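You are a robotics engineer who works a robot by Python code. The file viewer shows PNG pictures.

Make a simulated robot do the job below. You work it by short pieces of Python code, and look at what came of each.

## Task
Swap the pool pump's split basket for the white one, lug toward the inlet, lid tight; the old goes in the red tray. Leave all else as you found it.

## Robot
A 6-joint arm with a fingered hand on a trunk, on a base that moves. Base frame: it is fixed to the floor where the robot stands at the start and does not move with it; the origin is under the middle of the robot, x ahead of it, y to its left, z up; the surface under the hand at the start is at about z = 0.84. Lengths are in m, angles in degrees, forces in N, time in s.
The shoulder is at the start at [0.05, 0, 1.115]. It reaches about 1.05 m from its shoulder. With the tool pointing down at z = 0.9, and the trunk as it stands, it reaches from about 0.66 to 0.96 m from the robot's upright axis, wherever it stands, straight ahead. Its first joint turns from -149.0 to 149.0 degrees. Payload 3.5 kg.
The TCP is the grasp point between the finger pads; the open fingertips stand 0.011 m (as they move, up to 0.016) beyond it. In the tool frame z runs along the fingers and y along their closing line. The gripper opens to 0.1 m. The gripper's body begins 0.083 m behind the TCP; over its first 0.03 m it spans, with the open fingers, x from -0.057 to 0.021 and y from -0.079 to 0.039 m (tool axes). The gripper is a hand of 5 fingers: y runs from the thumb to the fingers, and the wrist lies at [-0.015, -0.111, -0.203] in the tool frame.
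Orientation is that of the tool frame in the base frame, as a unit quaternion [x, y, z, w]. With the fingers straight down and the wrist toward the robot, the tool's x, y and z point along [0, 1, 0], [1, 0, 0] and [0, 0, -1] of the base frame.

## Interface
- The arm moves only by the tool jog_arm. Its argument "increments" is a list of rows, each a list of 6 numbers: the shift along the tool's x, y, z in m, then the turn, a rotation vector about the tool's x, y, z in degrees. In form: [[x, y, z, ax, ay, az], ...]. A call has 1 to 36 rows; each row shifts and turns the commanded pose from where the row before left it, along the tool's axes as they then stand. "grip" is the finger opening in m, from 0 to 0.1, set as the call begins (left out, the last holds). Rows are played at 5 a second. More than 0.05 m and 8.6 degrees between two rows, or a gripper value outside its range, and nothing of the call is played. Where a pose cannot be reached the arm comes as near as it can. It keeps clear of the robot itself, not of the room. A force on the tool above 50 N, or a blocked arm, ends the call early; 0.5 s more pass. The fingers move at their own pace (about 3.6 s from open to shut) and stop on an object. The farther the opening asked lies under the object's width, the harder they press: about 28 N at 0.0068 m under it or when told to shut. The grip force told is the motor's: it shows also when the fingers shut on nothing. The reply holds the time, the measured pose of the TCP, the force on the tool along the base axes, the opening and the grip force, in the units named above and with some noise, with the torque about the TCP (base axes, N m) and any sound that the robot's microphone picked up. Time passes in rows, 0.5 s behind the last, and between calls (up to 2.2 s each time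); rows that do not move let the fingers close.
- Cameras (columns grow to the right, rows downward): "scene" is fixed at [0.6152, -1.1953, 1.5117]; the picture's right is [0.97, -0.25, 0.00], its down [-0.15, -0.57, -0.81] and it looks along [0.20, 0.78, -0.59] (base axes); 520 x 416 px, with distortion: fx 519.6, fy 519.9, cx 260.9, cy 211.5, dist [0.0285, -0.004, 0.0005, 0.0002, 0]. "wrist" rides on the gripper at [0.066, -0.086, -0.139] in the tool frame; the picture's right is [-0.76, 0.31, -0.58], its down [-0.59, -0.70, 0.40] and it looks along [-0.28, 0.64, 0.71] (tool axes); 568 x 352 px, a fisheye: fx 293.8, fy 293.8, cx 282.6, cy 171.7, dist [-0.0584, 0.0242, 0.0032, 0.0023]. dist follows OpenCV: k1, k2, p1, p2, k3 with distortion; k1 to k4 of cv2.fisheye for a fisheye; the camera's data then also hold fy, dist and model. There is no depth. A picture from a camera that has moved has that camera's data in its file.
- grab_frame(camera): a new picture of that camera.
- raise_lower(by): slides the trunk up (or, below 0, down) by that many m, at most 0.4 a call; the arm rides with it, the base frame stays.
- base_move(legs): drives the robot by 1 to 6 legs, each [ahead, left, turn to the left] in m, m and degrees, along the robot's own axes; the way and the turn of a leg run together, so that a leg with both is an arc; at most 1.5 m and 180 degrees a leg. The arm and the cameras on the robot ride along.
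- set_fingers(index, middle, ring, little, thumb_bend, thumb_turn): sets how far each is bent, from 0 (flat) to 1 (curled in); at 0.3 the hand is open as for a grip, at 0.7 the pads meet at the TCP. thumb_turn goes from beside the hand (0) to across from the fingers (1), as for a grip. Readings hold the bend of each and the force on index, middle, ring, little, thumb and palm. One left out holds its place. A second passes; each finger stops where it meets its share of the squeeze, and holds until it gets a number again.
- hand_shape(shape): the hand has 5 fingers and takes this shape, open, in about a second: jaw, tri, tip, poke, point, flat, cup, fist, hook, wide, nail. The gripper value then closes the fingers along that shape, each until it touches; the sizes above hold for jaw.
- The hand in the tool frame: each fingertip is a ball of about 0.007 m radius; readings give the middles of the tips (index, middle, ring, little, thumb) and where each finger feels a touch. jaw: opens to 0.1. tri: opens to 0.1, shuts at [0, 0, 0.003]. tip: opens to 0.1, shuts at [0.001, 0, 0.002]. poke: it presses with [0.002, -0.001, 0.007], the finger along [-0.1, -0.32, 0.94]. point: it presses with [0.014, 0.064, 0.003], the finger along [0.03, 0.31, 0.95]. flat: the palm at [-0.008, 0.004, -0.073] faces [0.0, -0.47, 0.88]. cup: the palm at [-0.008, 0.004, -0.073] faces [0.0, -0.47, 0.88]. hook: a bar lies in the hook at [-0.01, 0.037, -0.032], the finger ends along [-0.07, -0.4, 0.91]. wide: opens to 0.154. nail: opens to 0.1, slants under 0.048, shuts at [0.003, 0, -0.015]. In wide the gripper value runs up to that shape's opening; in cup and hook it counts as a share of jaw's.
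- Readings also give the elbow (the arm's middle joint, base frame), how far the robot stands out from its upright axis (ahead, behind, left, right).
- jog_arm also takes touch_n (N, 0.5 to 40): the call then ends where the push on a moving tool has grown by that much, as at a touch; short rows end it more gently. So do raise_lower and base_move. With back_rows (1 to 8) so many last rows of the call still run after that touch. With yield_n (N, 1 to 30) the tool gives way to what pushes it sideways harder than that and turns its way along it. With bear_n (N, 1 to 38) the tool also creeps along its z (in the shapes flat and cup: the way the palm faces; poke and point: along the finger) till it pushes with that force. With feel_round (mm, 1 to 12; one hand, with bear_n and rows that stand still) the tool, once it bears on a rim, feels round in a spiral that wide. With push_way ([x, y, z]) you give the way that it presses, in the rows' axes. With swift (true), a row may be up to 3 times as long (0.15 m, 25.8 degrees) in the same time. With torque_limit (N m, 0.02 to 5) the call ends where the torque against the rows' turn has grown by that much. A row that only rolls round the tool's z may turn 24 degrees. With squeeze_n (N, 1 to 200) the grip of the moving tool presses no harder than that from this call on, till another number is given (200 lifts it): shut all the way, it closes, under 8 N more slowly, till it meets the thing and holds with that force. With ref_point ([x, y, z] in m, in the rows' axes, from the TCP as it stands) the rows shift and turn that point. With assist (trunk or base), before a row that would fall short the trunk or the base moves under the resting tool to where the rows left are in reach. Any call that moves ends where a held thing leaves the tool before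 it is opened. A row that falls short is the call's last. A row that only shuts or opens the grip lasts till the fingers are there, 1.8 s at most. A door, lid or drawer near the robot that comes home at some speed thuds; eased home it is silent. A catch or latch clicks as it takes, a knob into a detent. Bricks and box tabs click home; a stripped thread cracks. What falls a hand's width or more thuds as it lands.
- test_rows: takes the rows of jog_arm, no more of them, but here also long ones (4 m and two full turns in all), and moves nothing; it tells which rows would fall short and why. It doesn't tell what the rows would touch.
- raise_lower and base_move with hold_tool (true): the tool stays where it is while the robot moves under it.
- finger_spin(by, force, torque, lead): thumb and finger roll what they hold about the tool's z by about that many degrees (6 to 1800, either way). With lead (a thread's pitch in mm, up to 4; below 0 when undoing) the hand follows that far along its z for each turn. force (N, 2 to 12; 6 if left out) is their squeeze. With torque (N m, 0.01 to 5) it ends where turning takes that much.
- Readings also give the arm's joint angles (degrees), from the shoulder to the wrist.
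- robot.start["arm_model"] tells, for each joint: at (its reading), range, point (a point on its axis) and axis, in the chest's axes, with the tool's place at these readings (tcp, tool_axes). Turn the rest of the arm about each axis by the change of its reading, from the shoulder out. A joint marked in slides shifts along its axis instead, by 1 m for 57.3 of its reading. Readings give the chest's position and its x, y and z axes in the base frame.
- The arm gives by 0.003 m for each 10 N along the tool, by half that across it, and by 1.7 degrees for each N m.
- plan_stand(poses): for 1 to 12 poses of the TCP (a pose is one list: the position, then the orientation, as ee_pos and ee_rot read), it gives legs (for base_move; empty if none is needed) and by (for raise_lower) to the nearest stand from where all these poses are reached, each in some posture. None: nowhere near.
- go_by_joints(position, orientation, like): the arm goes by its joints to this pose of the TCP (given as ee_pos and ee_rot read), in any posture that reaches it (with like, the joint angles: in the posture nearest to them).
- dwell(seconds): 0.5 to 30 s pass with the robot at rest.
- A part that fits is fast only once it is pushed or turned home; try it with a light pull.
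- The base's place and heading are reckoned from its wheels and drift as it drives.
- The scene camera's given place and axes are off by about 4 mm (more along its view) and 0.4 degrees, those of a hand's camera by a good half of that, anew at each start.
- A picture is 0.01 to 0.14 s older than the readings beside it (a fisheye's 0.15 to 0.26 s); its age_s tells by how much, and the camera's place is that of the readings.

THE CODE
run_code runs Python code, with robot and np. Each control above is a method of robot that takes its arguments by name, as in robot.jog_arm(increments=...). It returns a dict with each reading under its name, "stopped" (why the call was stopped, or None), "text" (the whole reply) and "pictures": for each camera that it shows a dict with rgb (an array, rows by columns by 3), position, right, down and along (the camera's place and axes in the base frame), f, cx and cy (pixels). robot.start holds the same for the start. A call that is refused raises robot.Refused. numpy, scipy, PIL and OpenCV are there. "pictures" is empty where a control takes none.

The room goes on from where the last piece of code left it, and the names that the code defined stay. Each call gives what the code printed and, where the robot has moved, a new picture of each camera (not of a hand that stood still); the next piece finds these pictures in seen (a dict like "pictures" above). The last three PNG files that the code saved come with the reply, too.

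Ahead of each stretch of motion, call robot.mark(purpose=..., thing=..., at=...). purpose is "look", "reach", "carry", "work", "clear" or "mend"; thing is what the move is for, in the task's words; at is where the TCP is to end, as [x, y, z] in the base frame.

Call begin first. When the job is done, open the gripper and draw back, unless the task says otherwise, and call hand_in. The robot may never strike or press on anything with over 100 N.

Request:
begin()

```text
The code runs in /workdir/runs/start0.
t: 0.0
ee_pos: [0.6029, 0.1439, 1.0608]
ee_rot: [0.707, 0.707, 0.0, 0.001]
ft_force: [0.9, -1.0, 0.9]
moment: [0.0, -0.01, 0.0]
opening: 0.0999
grasp_force: 0.0
shape: jaw
bend: [0.3, 0.3, 0.3, 0.3, 0.3, 0.98]
finger forces: [0.1, 0.0, 0.0, 0.1, 0.1, 0.0]
fingertips: [[0.0058, 0.0552, -0.0007], [-0.0114, 0.0568, 0.0039], [-0.028, 0.0574, 0.0004], [-0.0432, 0.0529, -0.0207], [-0.0001, -0.0586, 0.0026]]
joint angles: [-16.1, 108.0, 0.0, 0.2, -10.1, -72.4, 16.1]
elbow: [0.4025, 0.0976, 1.2326]
trunk travel left (down, up): [-0.61, 0.1]
robot x, y, heading: [0.0024, 0.0012, 0.0]
stands out: [0.673, 0.31, 0.31, 0.31]
chest position: [-0.0003, 0.0021, 1.1151]
chest axes: [[1.0, 0.0, 0.0008], [0.0, 1.0, -0.0009], [-0.0008, 0.0009, 1.0]]
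at 0 s; pictures: scene, wrist
```

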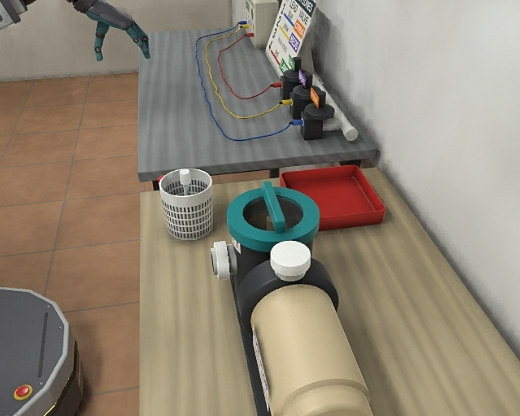

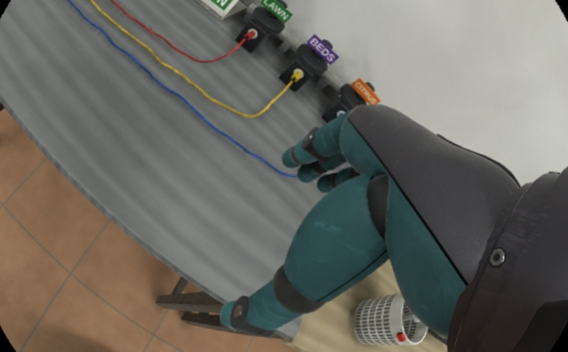

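```python
from PIL import Image
import cv2, json
s=robot.start
for k,v in s.items():
    if k not in('pictures','text'): print(k,v)
for c,p in s['pictures'].items():
    print(c,{k:v for k,v in p.items() if k!='rgb'})
im=s['pictures']['scene']['rgb']
Image.fromarray(im).resize((1560,1248),Image.LANCZOS).save('a.png')
Image.fromarray(im[150:330,140:400]).resize((1560,1080),Image.BICUBIC).save('b.png')
Image.fromarray(s['pictures']['wrist']['rgb']).resize((1704,1056),Image.BICUBIC).save('c.png')
```

```text
stopped None
t 0.0
ee_pos [0.6029, 0.1439, 1.0608]
ee_rot [0.707, 0.707, 0.0, 0.001]
ft_force [0.9, -1.0, 0.9]
moment [0.0, -0.01, 0.0]
opening 0.0999
grasp_force 0.0
shape jaw
bend [0.3, 0.3, 0.3, 0.3, 0.3, 0.98]
finger forces [0.1, 0.0, 0.0, 0.1, 0.1, 0.0]
fingertips [[0.0058, 0.0552, -0.0007], [-0.0114, 0.0568, 0.0039], [-0.028, 0.0574, 0.0004], [-0.0432, 0.0529, -0.0207], [-0.0001, -0.0586, 0.0026]]
joint angles [-16.1, 108.0, 0.0, 0.2, -10.1, -72.4, 16.1]
elbow [0.4025, 0.0976, 1.2326]
trunk travel left (down, up) [-0.61, 0.1]
robot x, y, heading [0.0024, 0.0012, 0.0]
stands out [0.673, 0.31, 0.31, 0.31]
chest position [-0.0003, 0.0021, 1.1151]
chest axes [[1.0, 0.0, 0.0008], [0.0, 1.0, -0.0009], [-0.0008, 0.0009, 1.0]]
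arm_model {'at': [-16.1, 108.0, 0.0, 0.23, -10.08, -72.43, 16.05], 'range': [[-147.0, 147.0], [38.0, 138.0], [0.0, 0.0], [0.0, 19.0], [-164.0, 164.0], [-115.0, 115.0], [-172.0, 172.0]], 'point': [[0.0508, -0.0009, -0.1297], [0.0509, -0.0011, 0.0003], [0.38, 0.0938, 0.1113], [0.4019, 0.1001, 0.1187], [0.4019, 0.1001, 0.1187], [0.4933, 0.1265, 0.1496], [0.5323, 0.1265, 0.0976]], 'axis': [[-0.0008, 0.0009, -1.0], [0.2773, -0.9608, -0.0011], [0.0, 0.0, 0.0], [0.914, 0.2635, 0.3085], [0.914, 0.2635, 0.3085], [0.2212, -0.9611, 0.1654], [0.6002, 0.0005, -0.7998]], 'slides': [False, False, False, True, False, False, False], 'tcp': [0.6041, 0.1416, -0.0536], 'tool_axes': [[0.0, 1.0, 0.0006], [1.0, 0.0, -0.002], [-0.002, 0.0006, -1.0]]}
scene {'position': array([ 0.6152, -1.1953,  1.5117]), 'right': array([ 0.9678, -0.2515,  0.    ]), 'down': array([-0.1473, -0.5668, -0.8106]), 'along': array([ 0.2039,  0.7845, -0.5857]), 'f': 519.6, 'cx': 260.9, 'cy': 211.5, 'fy': 519.9, 'dist': array([ 0.0285, -0.004 ,  0.0005,  0.0002,  0.    ]), 'model': 'radial', 'age_s': 0.034}
wrist {'position': array([0.5156, 0.2092, 1.1997]), 'right': array([ 0.3067, -0.7568,  0.5771]), 'down': array([-0.7031, -0.5888, -0.3985]), 'along': array([ 0.6415, -0.2836, -0.7128]), 'f': 293.8, 'cx': 282.6, 'cy': 171.7, 'fy': 293.8, 'dist': array([-0.0584,  0.0242,  0.0032,  0.0023]), 'model': 'fisheye', 'age_s': 0.177}
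at 0 s; pictures: a.png, b.png, c.png
```

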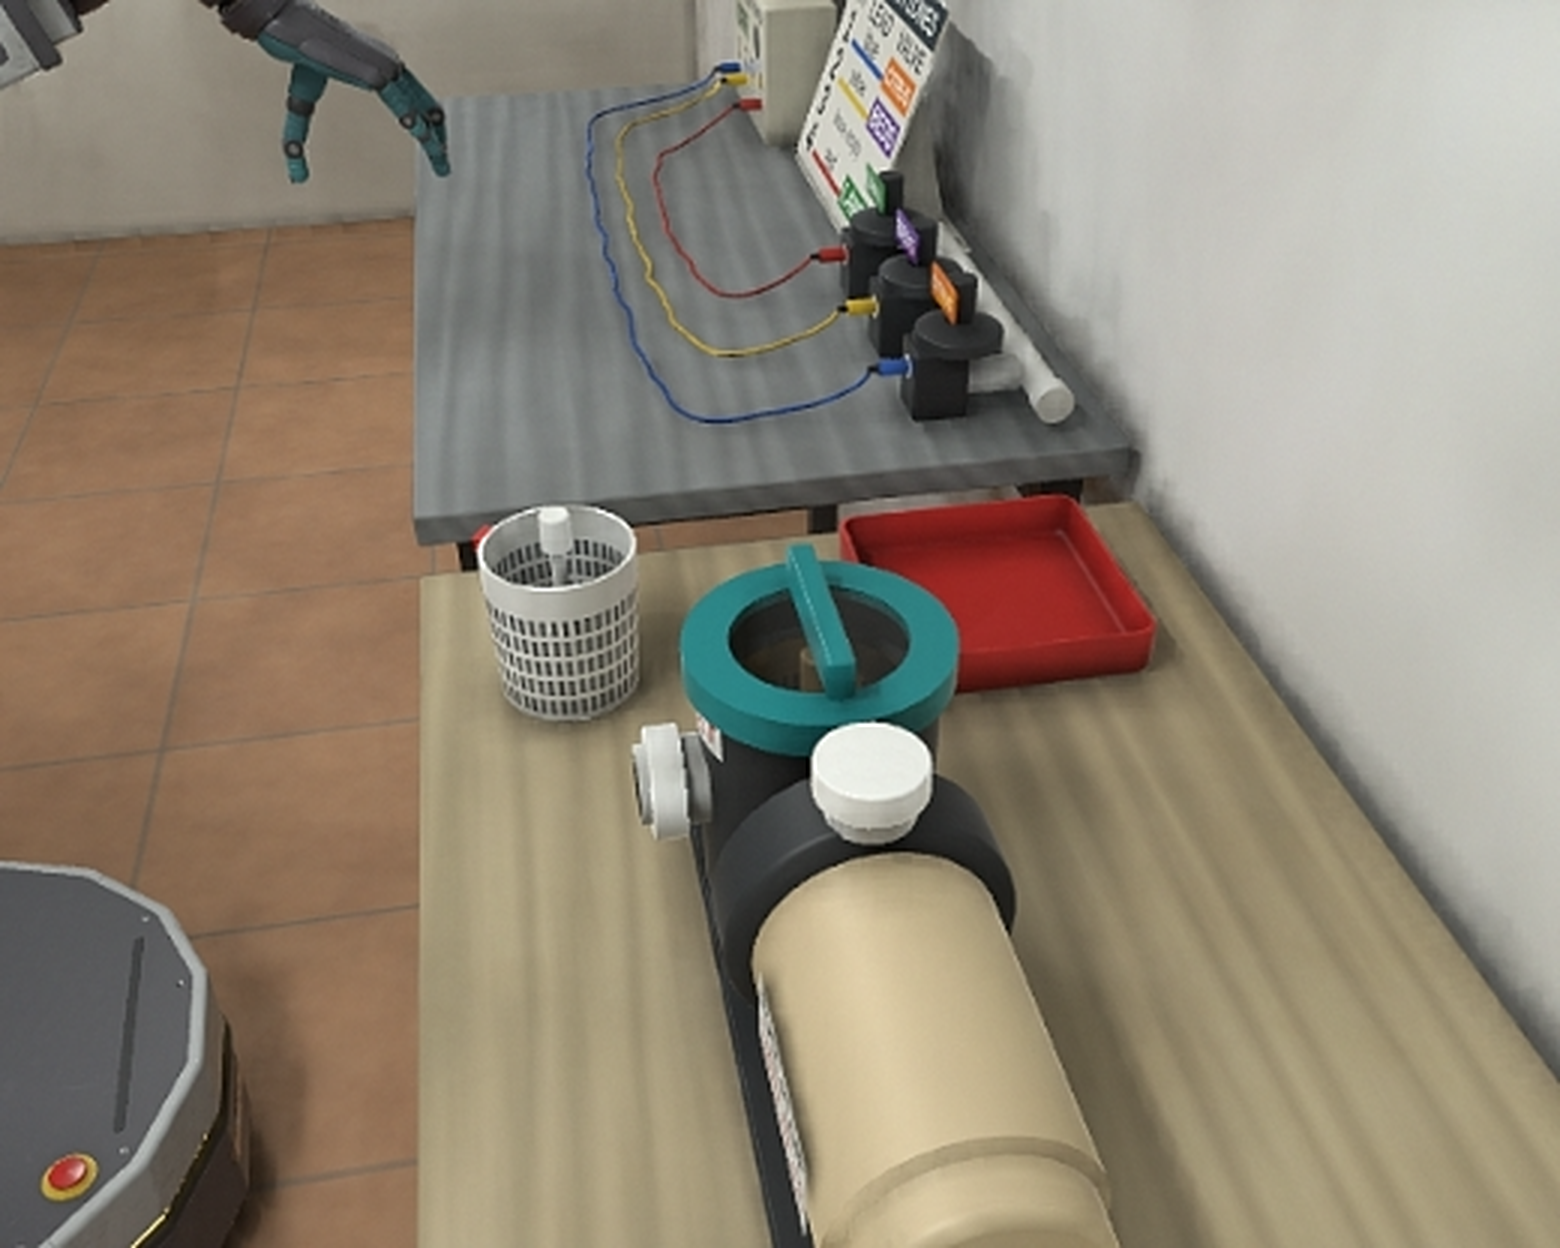

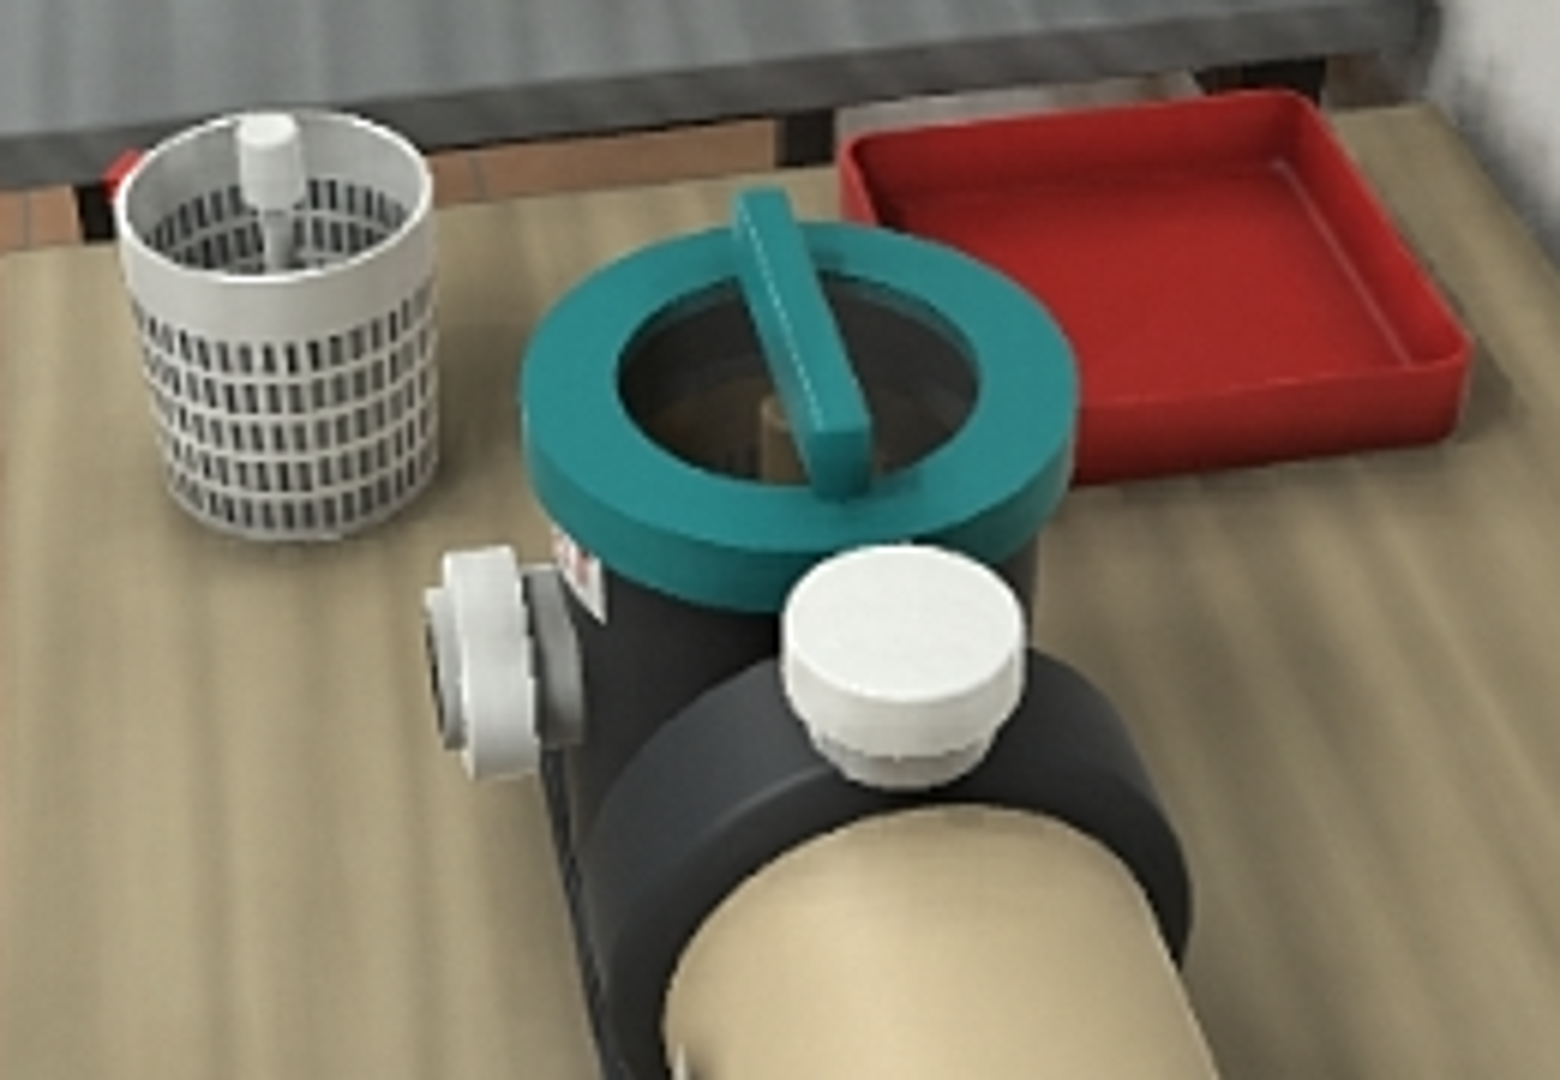

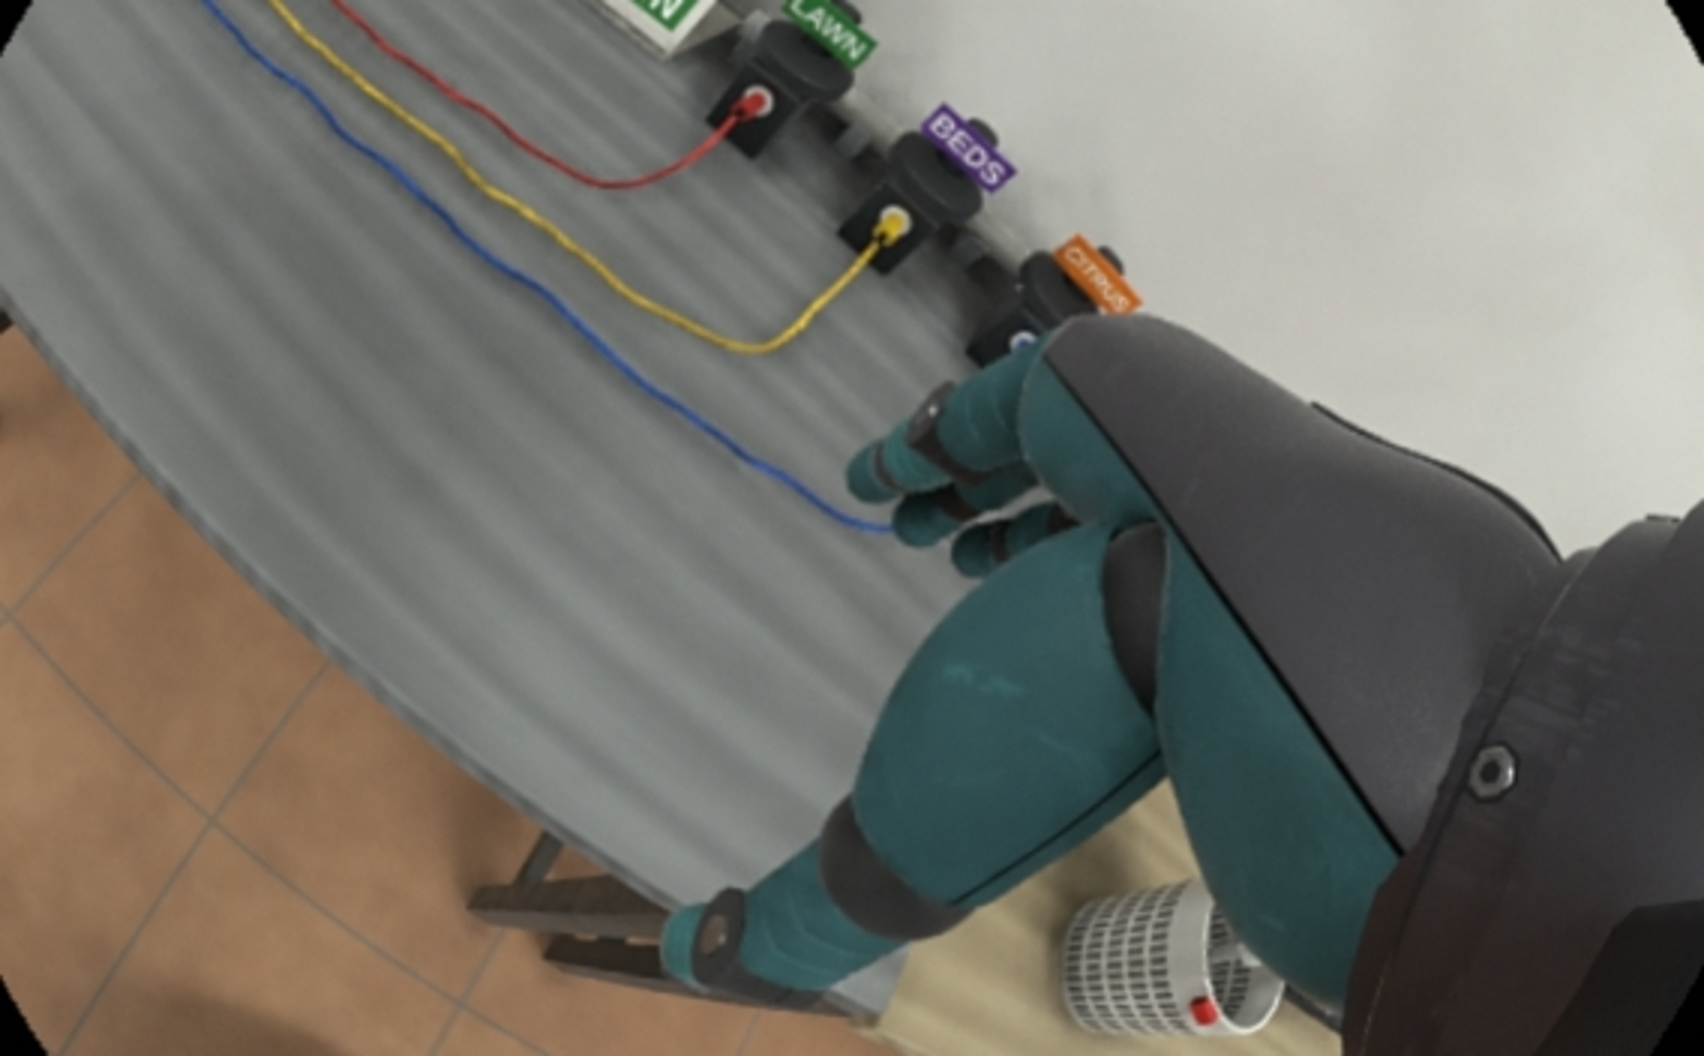

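```python
from scipy.spatial.transform import Rotation as Rot
from scipy.optimize import least_squares
np.set_printoptions(precision=4,suppress=True)
def KD(p):
    return np.array([[p['f'],0,p['cx']],[0,p['fy'],p['cy']],[0,0,1.]]),np.array(p['dist'],float)
def RC(p): return np.array([p['right'],p['down'],p['along']],float)
def ray(p,u,v):
    K,D=KD(p); pt=np.array([[[u,v]]],float)
    n=(cv2.fisheye.undistortPoints(pt,K,D) if p['model']=='fisheye' else cv2.undistortPoints(pt,K,D))[0,0]
    d=RC(p).T@np.array([n[0],n[1],1]); return d/np.linalg.norm(d)
def proj(p,X):
    X=np.atleast_2d(np.array(X,float)); K,D=KD(p)
    c=(X-p['position'])@RC(p).T
    if p['model']=='fisheye':
        r=np.hypot(c[:,0],c[:,1]); th=np.arctan2(r,c[:,2])
        td=th*(1+D[0]*th**2+D[1]*th**4+D[2]*th**6+D[3]*th**8)
        s=td/np.maximum(r,1e-9)
        return np.c_[K[0,0]*c[:,0]*s+K[0,2],K[1,1]*c[:,1]*s+K[1,2]]
    return cv2.projectPoints(c.reshape(-1,1,3),np.zeros(3),np.zeros(3),K,D)[0].reshape(-1,2)
def onz(p,u,v,z):
    d=ray(p,u,v); return p['position']+d*(z-p['position'][2])/d[2]
def tri(obs):
    A=np.zeros((3,3));b=np.zeros(3)
    for p,u,v in obs:
        d=ray(p,u,v);M=np.eye(3)-np.outer(d,d);A+=M;b+=M@p['position']
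    X=np.linalg.solve(A,b)
    return X,[np.linalg.norm(np.cross(X-p['position'],ray(p,u,v))) for p,u,v in obs]
def avg(cam,n=8):
    ps=[robot.grab_frame(camera=cam)['pictures'][cam] for i in range(n)]
    p=dict(ps[-1]); p['rgb']=np.mean([q['rgb'] for q in ps],0).round().astype(np.uint8)
    for k in('position','right','down','along'): p[k]=np.mean([q[k] for q in ps],0)
    return p
def crop(p,x0,y0,x1,y1,sc,name,pts=None,grid=10,gam=1.0):
    a=p['rgb'][y0:y1,x0:x1]
    if gam!=1: a=(255*(a/255.)**gam).astype(np.uint8)
    a=np.ascontiguousarray(cv2.resize(a,None,fx=sc,fy=sc,interpolation=cv2.INTER_CUBIC))
    if grid:
        for x in range(-(-x0//grid)*grid,x1,grid):
            X=int((x-x0+.5)*sc); cv2.line(a,(X,0),(X,8),(255,255,0),1); cv2.putText(a,str(x),(X-12,20),0,.4,(255,255,0),1)
        for y in range(-(-y0//grid)*grid,y1,grid):
            Y=int((y-y0+.5)*sc); cv2.line(a,(0,Y),(8,Y),(255,255,0),1); cv2.putText(a,str(y),(10,Y+4),0,.4,(255,255,0),1)
    if pts is not None:
        for u,v in pts: cv2.circle(a,(int((u-x0+.5)*sc),int((v-y0+.5)*sc)),2,(255,0,255),-1)
    Image.fromarray(a).save(name)
S0=avg('scene',12); W0=avg('wrist',12)
crop(S0,150,160,225,245,14,'a.png')
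crop(W0,340,280,440,352,14,'b.png')
crop(S0,205,170,330,290,10,'c.png',gam=0.7)
```

```text
at 0 s; pictures: a.png, b.png, c.png
```

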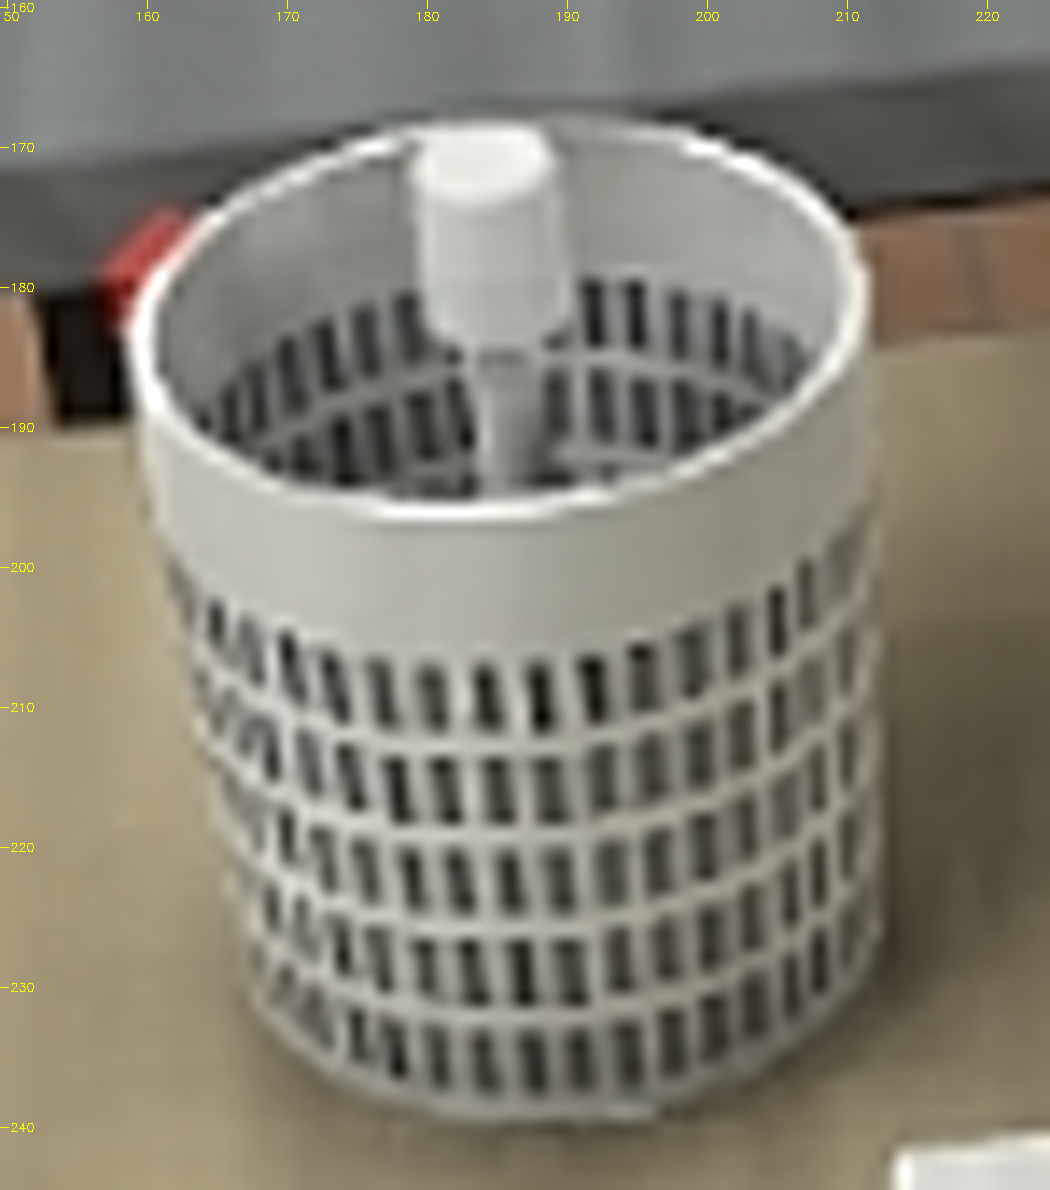

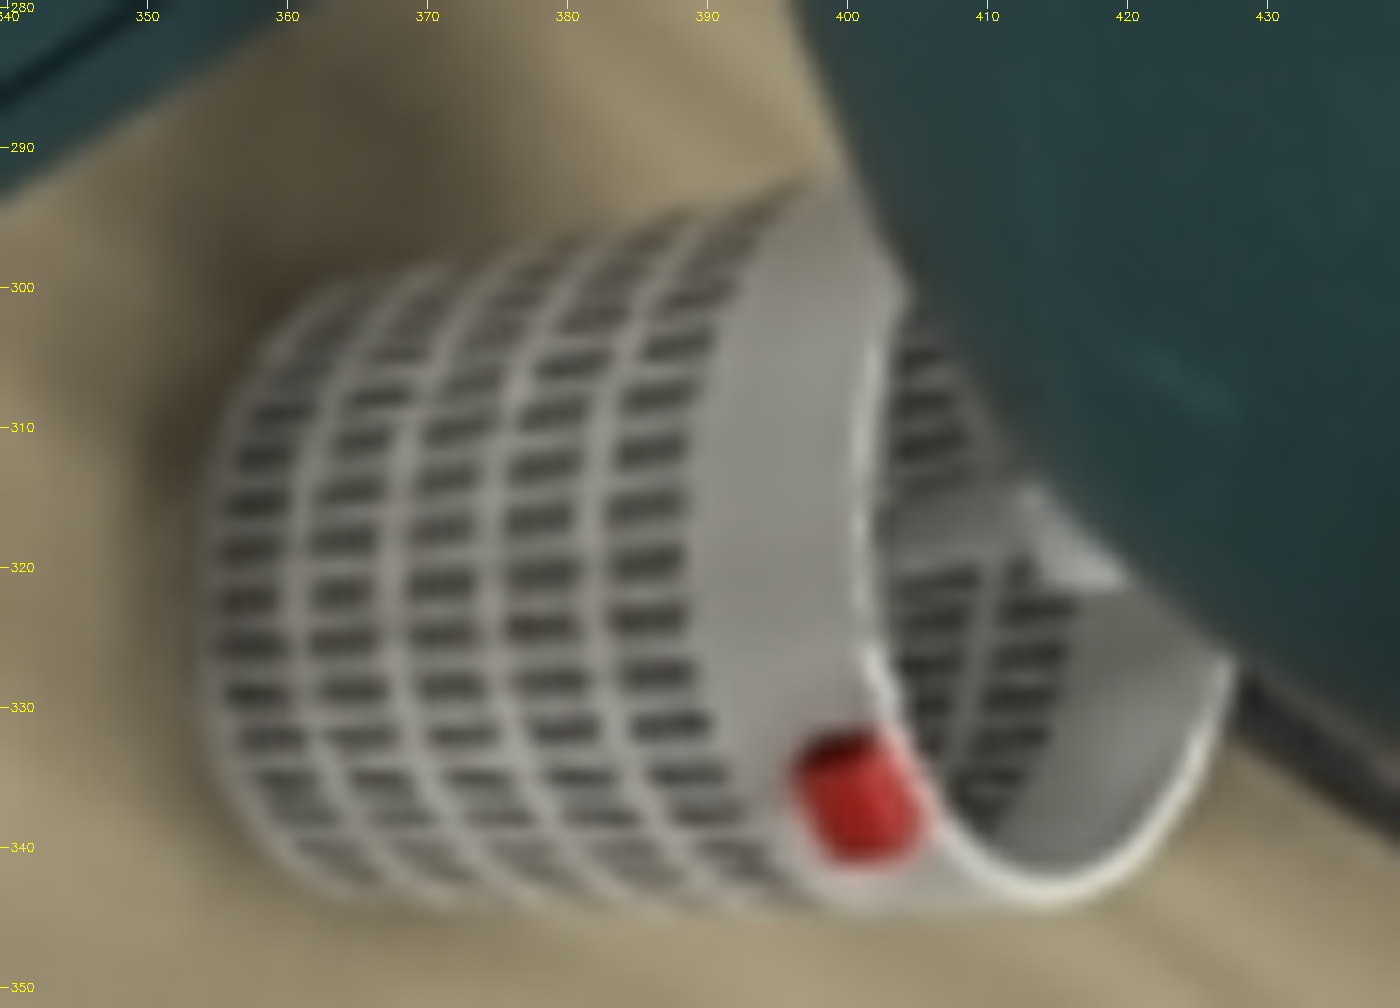

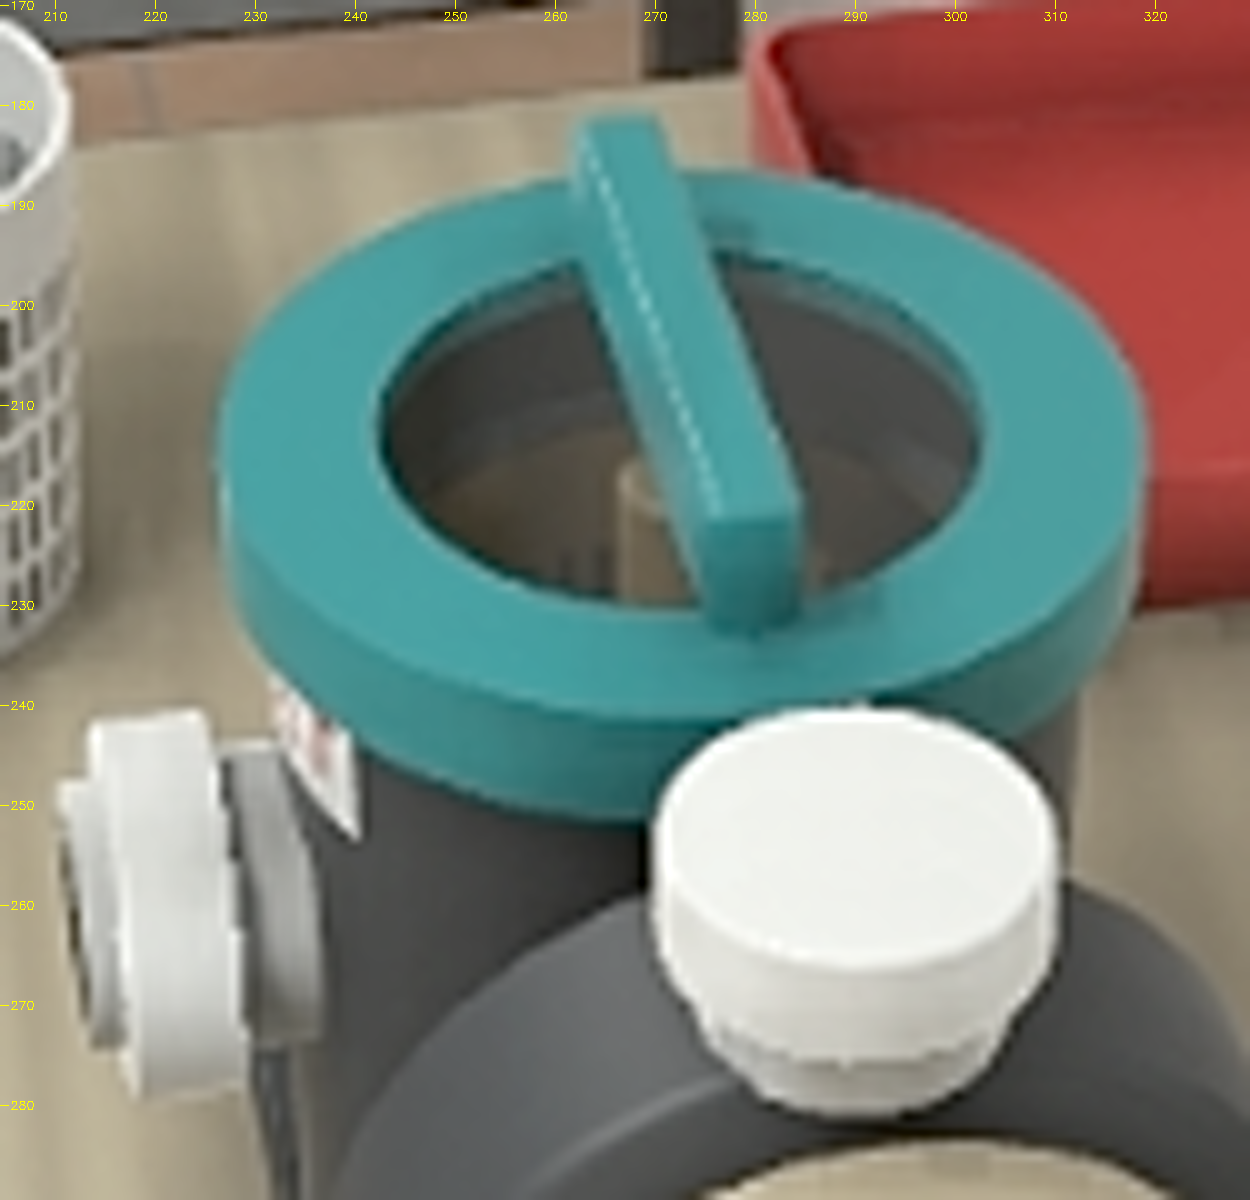

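```python
def cp(pts,x0,y0,sc): return [(x0+X/sc-.5,y0+Y/sc-.5) for X,Y in pts]
def circ(c,r,n=72):
    t=np.linspace(0,2*np.pi,n,endpoint=False); return np.c_[c[0]+r*np.cos(t),c[1]+r*np.sin(t),np.full(n,c[2])]
def cres(p,pts,c,r):
    P=proj(p,circ(c,r,1440)); return [np.min(np.linalg.norm(P-q,axis=1))*np.sign(np.linalg.norm(onz(p,*q,c[2])[:2]-c[:2])-r) for q in pts]
def fitc(obs,x0,z=None):
    def f(x):
        c=np.array([x[0],x[1],x[2] if z is None else z]); o=[]
        for p,pts in obs:
            o+=[np.linalg.norm(onz(p,*q,c[2])[:2]-c[:2])-x[3] for q in pts]
        return np.array(o)*1000
    r=least_squares(f,x0); return r.x,np.std(r.fun)
rimS=cp([(140,335),(165,410),(290,485),(470,513),(600,497),(750,440),(835,360),(860,290),(820,210),(720,150),(590,125),(390,148),(280,185),(190,245)],150,160,14)
rimW=cp([(880,350),(862,500),(875,680),(940,820),(1050,895),(1150,840),(1225,680)],340,280,14)
print('rim',fitc([(S0,rimS),(W0,rimW)],[.7,-.3,.85,.05]))
botS=cp([(260,1010),(350,1085),(520,1122),(650,1112),(800,1040),(870,960)],150,160,14)
botW=cp([(195,620),(210,470),(260,345),(210,760),(280,870)],340,280,14)
print('bot',fitc([(S0,botS),(W0,botW)],[.7,-.3,.75,.05]))
print('lug',tri([(S0,*cp([(150,250)],150,160,14)[0]),(W0,*cp([(890,790)],340,280,14)[0])]))
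print('yellow',tri([(S0,867/3-.33,306/3-.33),(W0,895/3-.33,220/3-.33)]))
print('red',tri([(S0,843/3-.33,256/3-.33),(W0,758/3-.33,100/3-.33)]))
lidS=cp([(218,450),(250,560),(400,670),(600,715),(950,675),(1090,580),(1148,450),(1100,310),(950,215),(750,172),(500,190),(350,250),(250,340)],205,170,10)
for z in(.9,.92,.94,.96,.98,1.0):
    print(z,fitc([(S0,lidS)],[.8,-.4,z,.08],z))
```

```text
rim (array([ 0.6929, -0.2579,  0.9192,  0.0544]), np.float64(1.6194906262754325))
bot (array([  12.3544, -145.5044,    0.7734,  145.7181]), np.float64(14.277743949287126))
lug (array([ 0.6429, -0.2262,  0.9183]), [np.float64(0.0015563969024625732), np.float64(0.0015563969024626507)])
yellow (array([1.0441, 0.1411, 0.8871]), [np.float64(0.0026216509841905243), np.float64(0.0026216509841907702)])
red (array([1.0579, 0.2703, 0.8846]), [np.float64(0.002967801866518978), np.float64(0.002967801866519035)])
0.9 (array([ 0.8509, -0.3836,  0.9   ,  0.0942]), np.float64(1.1885317163836817))
0.92 (array([ 0.8432, -0.4101,  0.9275,  0.0911]), np.float64(1.149671761619809))
0.94 (array([ 0.8355, -0.4367,  0.9402,  0.088 ]), np.float64(1.110811806878312))
0.96 (array([ 0.8278, -0.4632,  0.96  ,  0.0849]), np.float64(1.071951852096814))
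0.98 (array([ 0.8201, -0.4898,  0.9851,  0.0818]), np.float64(1.0330918973451007))
1.0 (array([ 0.8124, -0.5163,  1.163 ,  0.0788]), np.float64(0.9942319425758961))
at 0 s; pictures: none, as the robot has not moved
```

```python
c=np.array([0.6929,-0.2579])
for z in(.78,.79,.80,.81,.82):
    print(z,np.round([np.linalg.norm(onz(S0,*q,z)[:2]-c) for q in botS],4),np.round([np.linalg.norm(onz(W0,*q,z)[:2]-c) for q in botW],4))
def onaxis(p,u,v,c):
    d=ray(p,u,v); t=np.dot(np.array(c[:2])-p['position'][:2],d[:2])/np.dot(d[:2],d[:2]); return p['position']+t*d
print('knob top',onaxis(S0,*cp([(483,165)],150,160,14)[0],c),'knob bot',onaxis(S0,*cp([(497,320)],150,160,14)[0],c))
print('knob width',onaxis(S0,*cp([(415,175)],150,160,14)[0],c),onaxis(S0,*cp([(557,165)],150,160,14)[0],c))
for n,(u,v) in dict(tl=(421,577),tr=(1130,503),bl=(418,1240),br=(1555,1075)).items(): print(n,onz(S0,u/3-.33,v/3-.33,.80))
for n,(u,v) in dict(tl=(843,520),tr=(1072,497),br=(1155,628),b=(960,645)).items(): print('tray top',n,onz(S0,u/3-.33,v/3-.33,.84))
for n,(u,v) in dict(br=(1148,672),b=(960,692)).items(): print('tray bot',n,onz(S0,u/3-.33,v/3-.33,.80))
for n,(u,v) in dict(l=(415,520),r=(1135,447)).items(): print('grey',n,onz(S0,u/3-.33,v/3-.33,.84))
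crop(S0,150,160,225,245,14,'a.png',pts=np.r_[proj(S0,circ([*c,.9192],.0544)),proj(S0,circ([*c,.80],.05))])
crop(W0,340,280,440,352,14,'b.png',pts=np.r_[proj(W0,circ([*c,.9192],.0544)),proj(W0,circ([*c,.80],.05))])
crop(S0,200,230,400,416,7,'c.png',gam=.7)
```

```text
0.78 [0.0516 0.0359 0.0222 0.0243 0.0375 0.0516] [0.0233 0.0257 0.0381 0.0346 0.0482]
0.79 [0.0484 0.0396 0.034  0.0358 0.0413 0.0494] [0.0344 0.0346 0.0408 0.0416 0.0493]
0.8 [0.0487 0.0467 0.0463 0.0478 0.0483 0.0506] [0.0456 0.0448 0.0465 0.0503 0.0531]
0.81 [0.0524 0.0559 0.0587 0.06   0.0573 0.0549] [0.0569 0.0554 0.0541 0.0599 0.0591]
0.82 [0.0588 0.0662 0.0711 0.0724 0.0676 0.0618] [0.0682 0.0663 0.0631 0.0701 0.0667]
knob top [ 0.6933 -0.2579  0.9453] knob bot [ 0.6931 -0.2579  0.918 ]
knob width [ 0.6833 -0.2572  0.9446] [ 0.7041 -0.259   0.9442]
tl [ 0.5954 -0.0878  0.8   ]
tr [ 1.2087 -0.1258  0.8   ]
bl [ 0.5529 -0.7001  0.8   ]
br [ 1.1738 -0.7544  0.8   ]
tray top tl [ 0.9367 -0.1515  0.84  ]
tray top tr [ 1.1326 -0.1647  0.84  ]
tray top br [ 1.1171 -0.3555  0.84  ]
tray top b [ 0.9705 -0.3394  0.84  ]
tray bot br [ 1.117  -0.3565  0.8   ]
tray bot b [ 0.9716 -0.3442  0.8   ]
grey l [ 0.5976 -0.0636  0.84  ]
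grey r [ 1.2201 -0.099   0.84  ]
at 0 s; pictures: a.png, b.png, c.png
```

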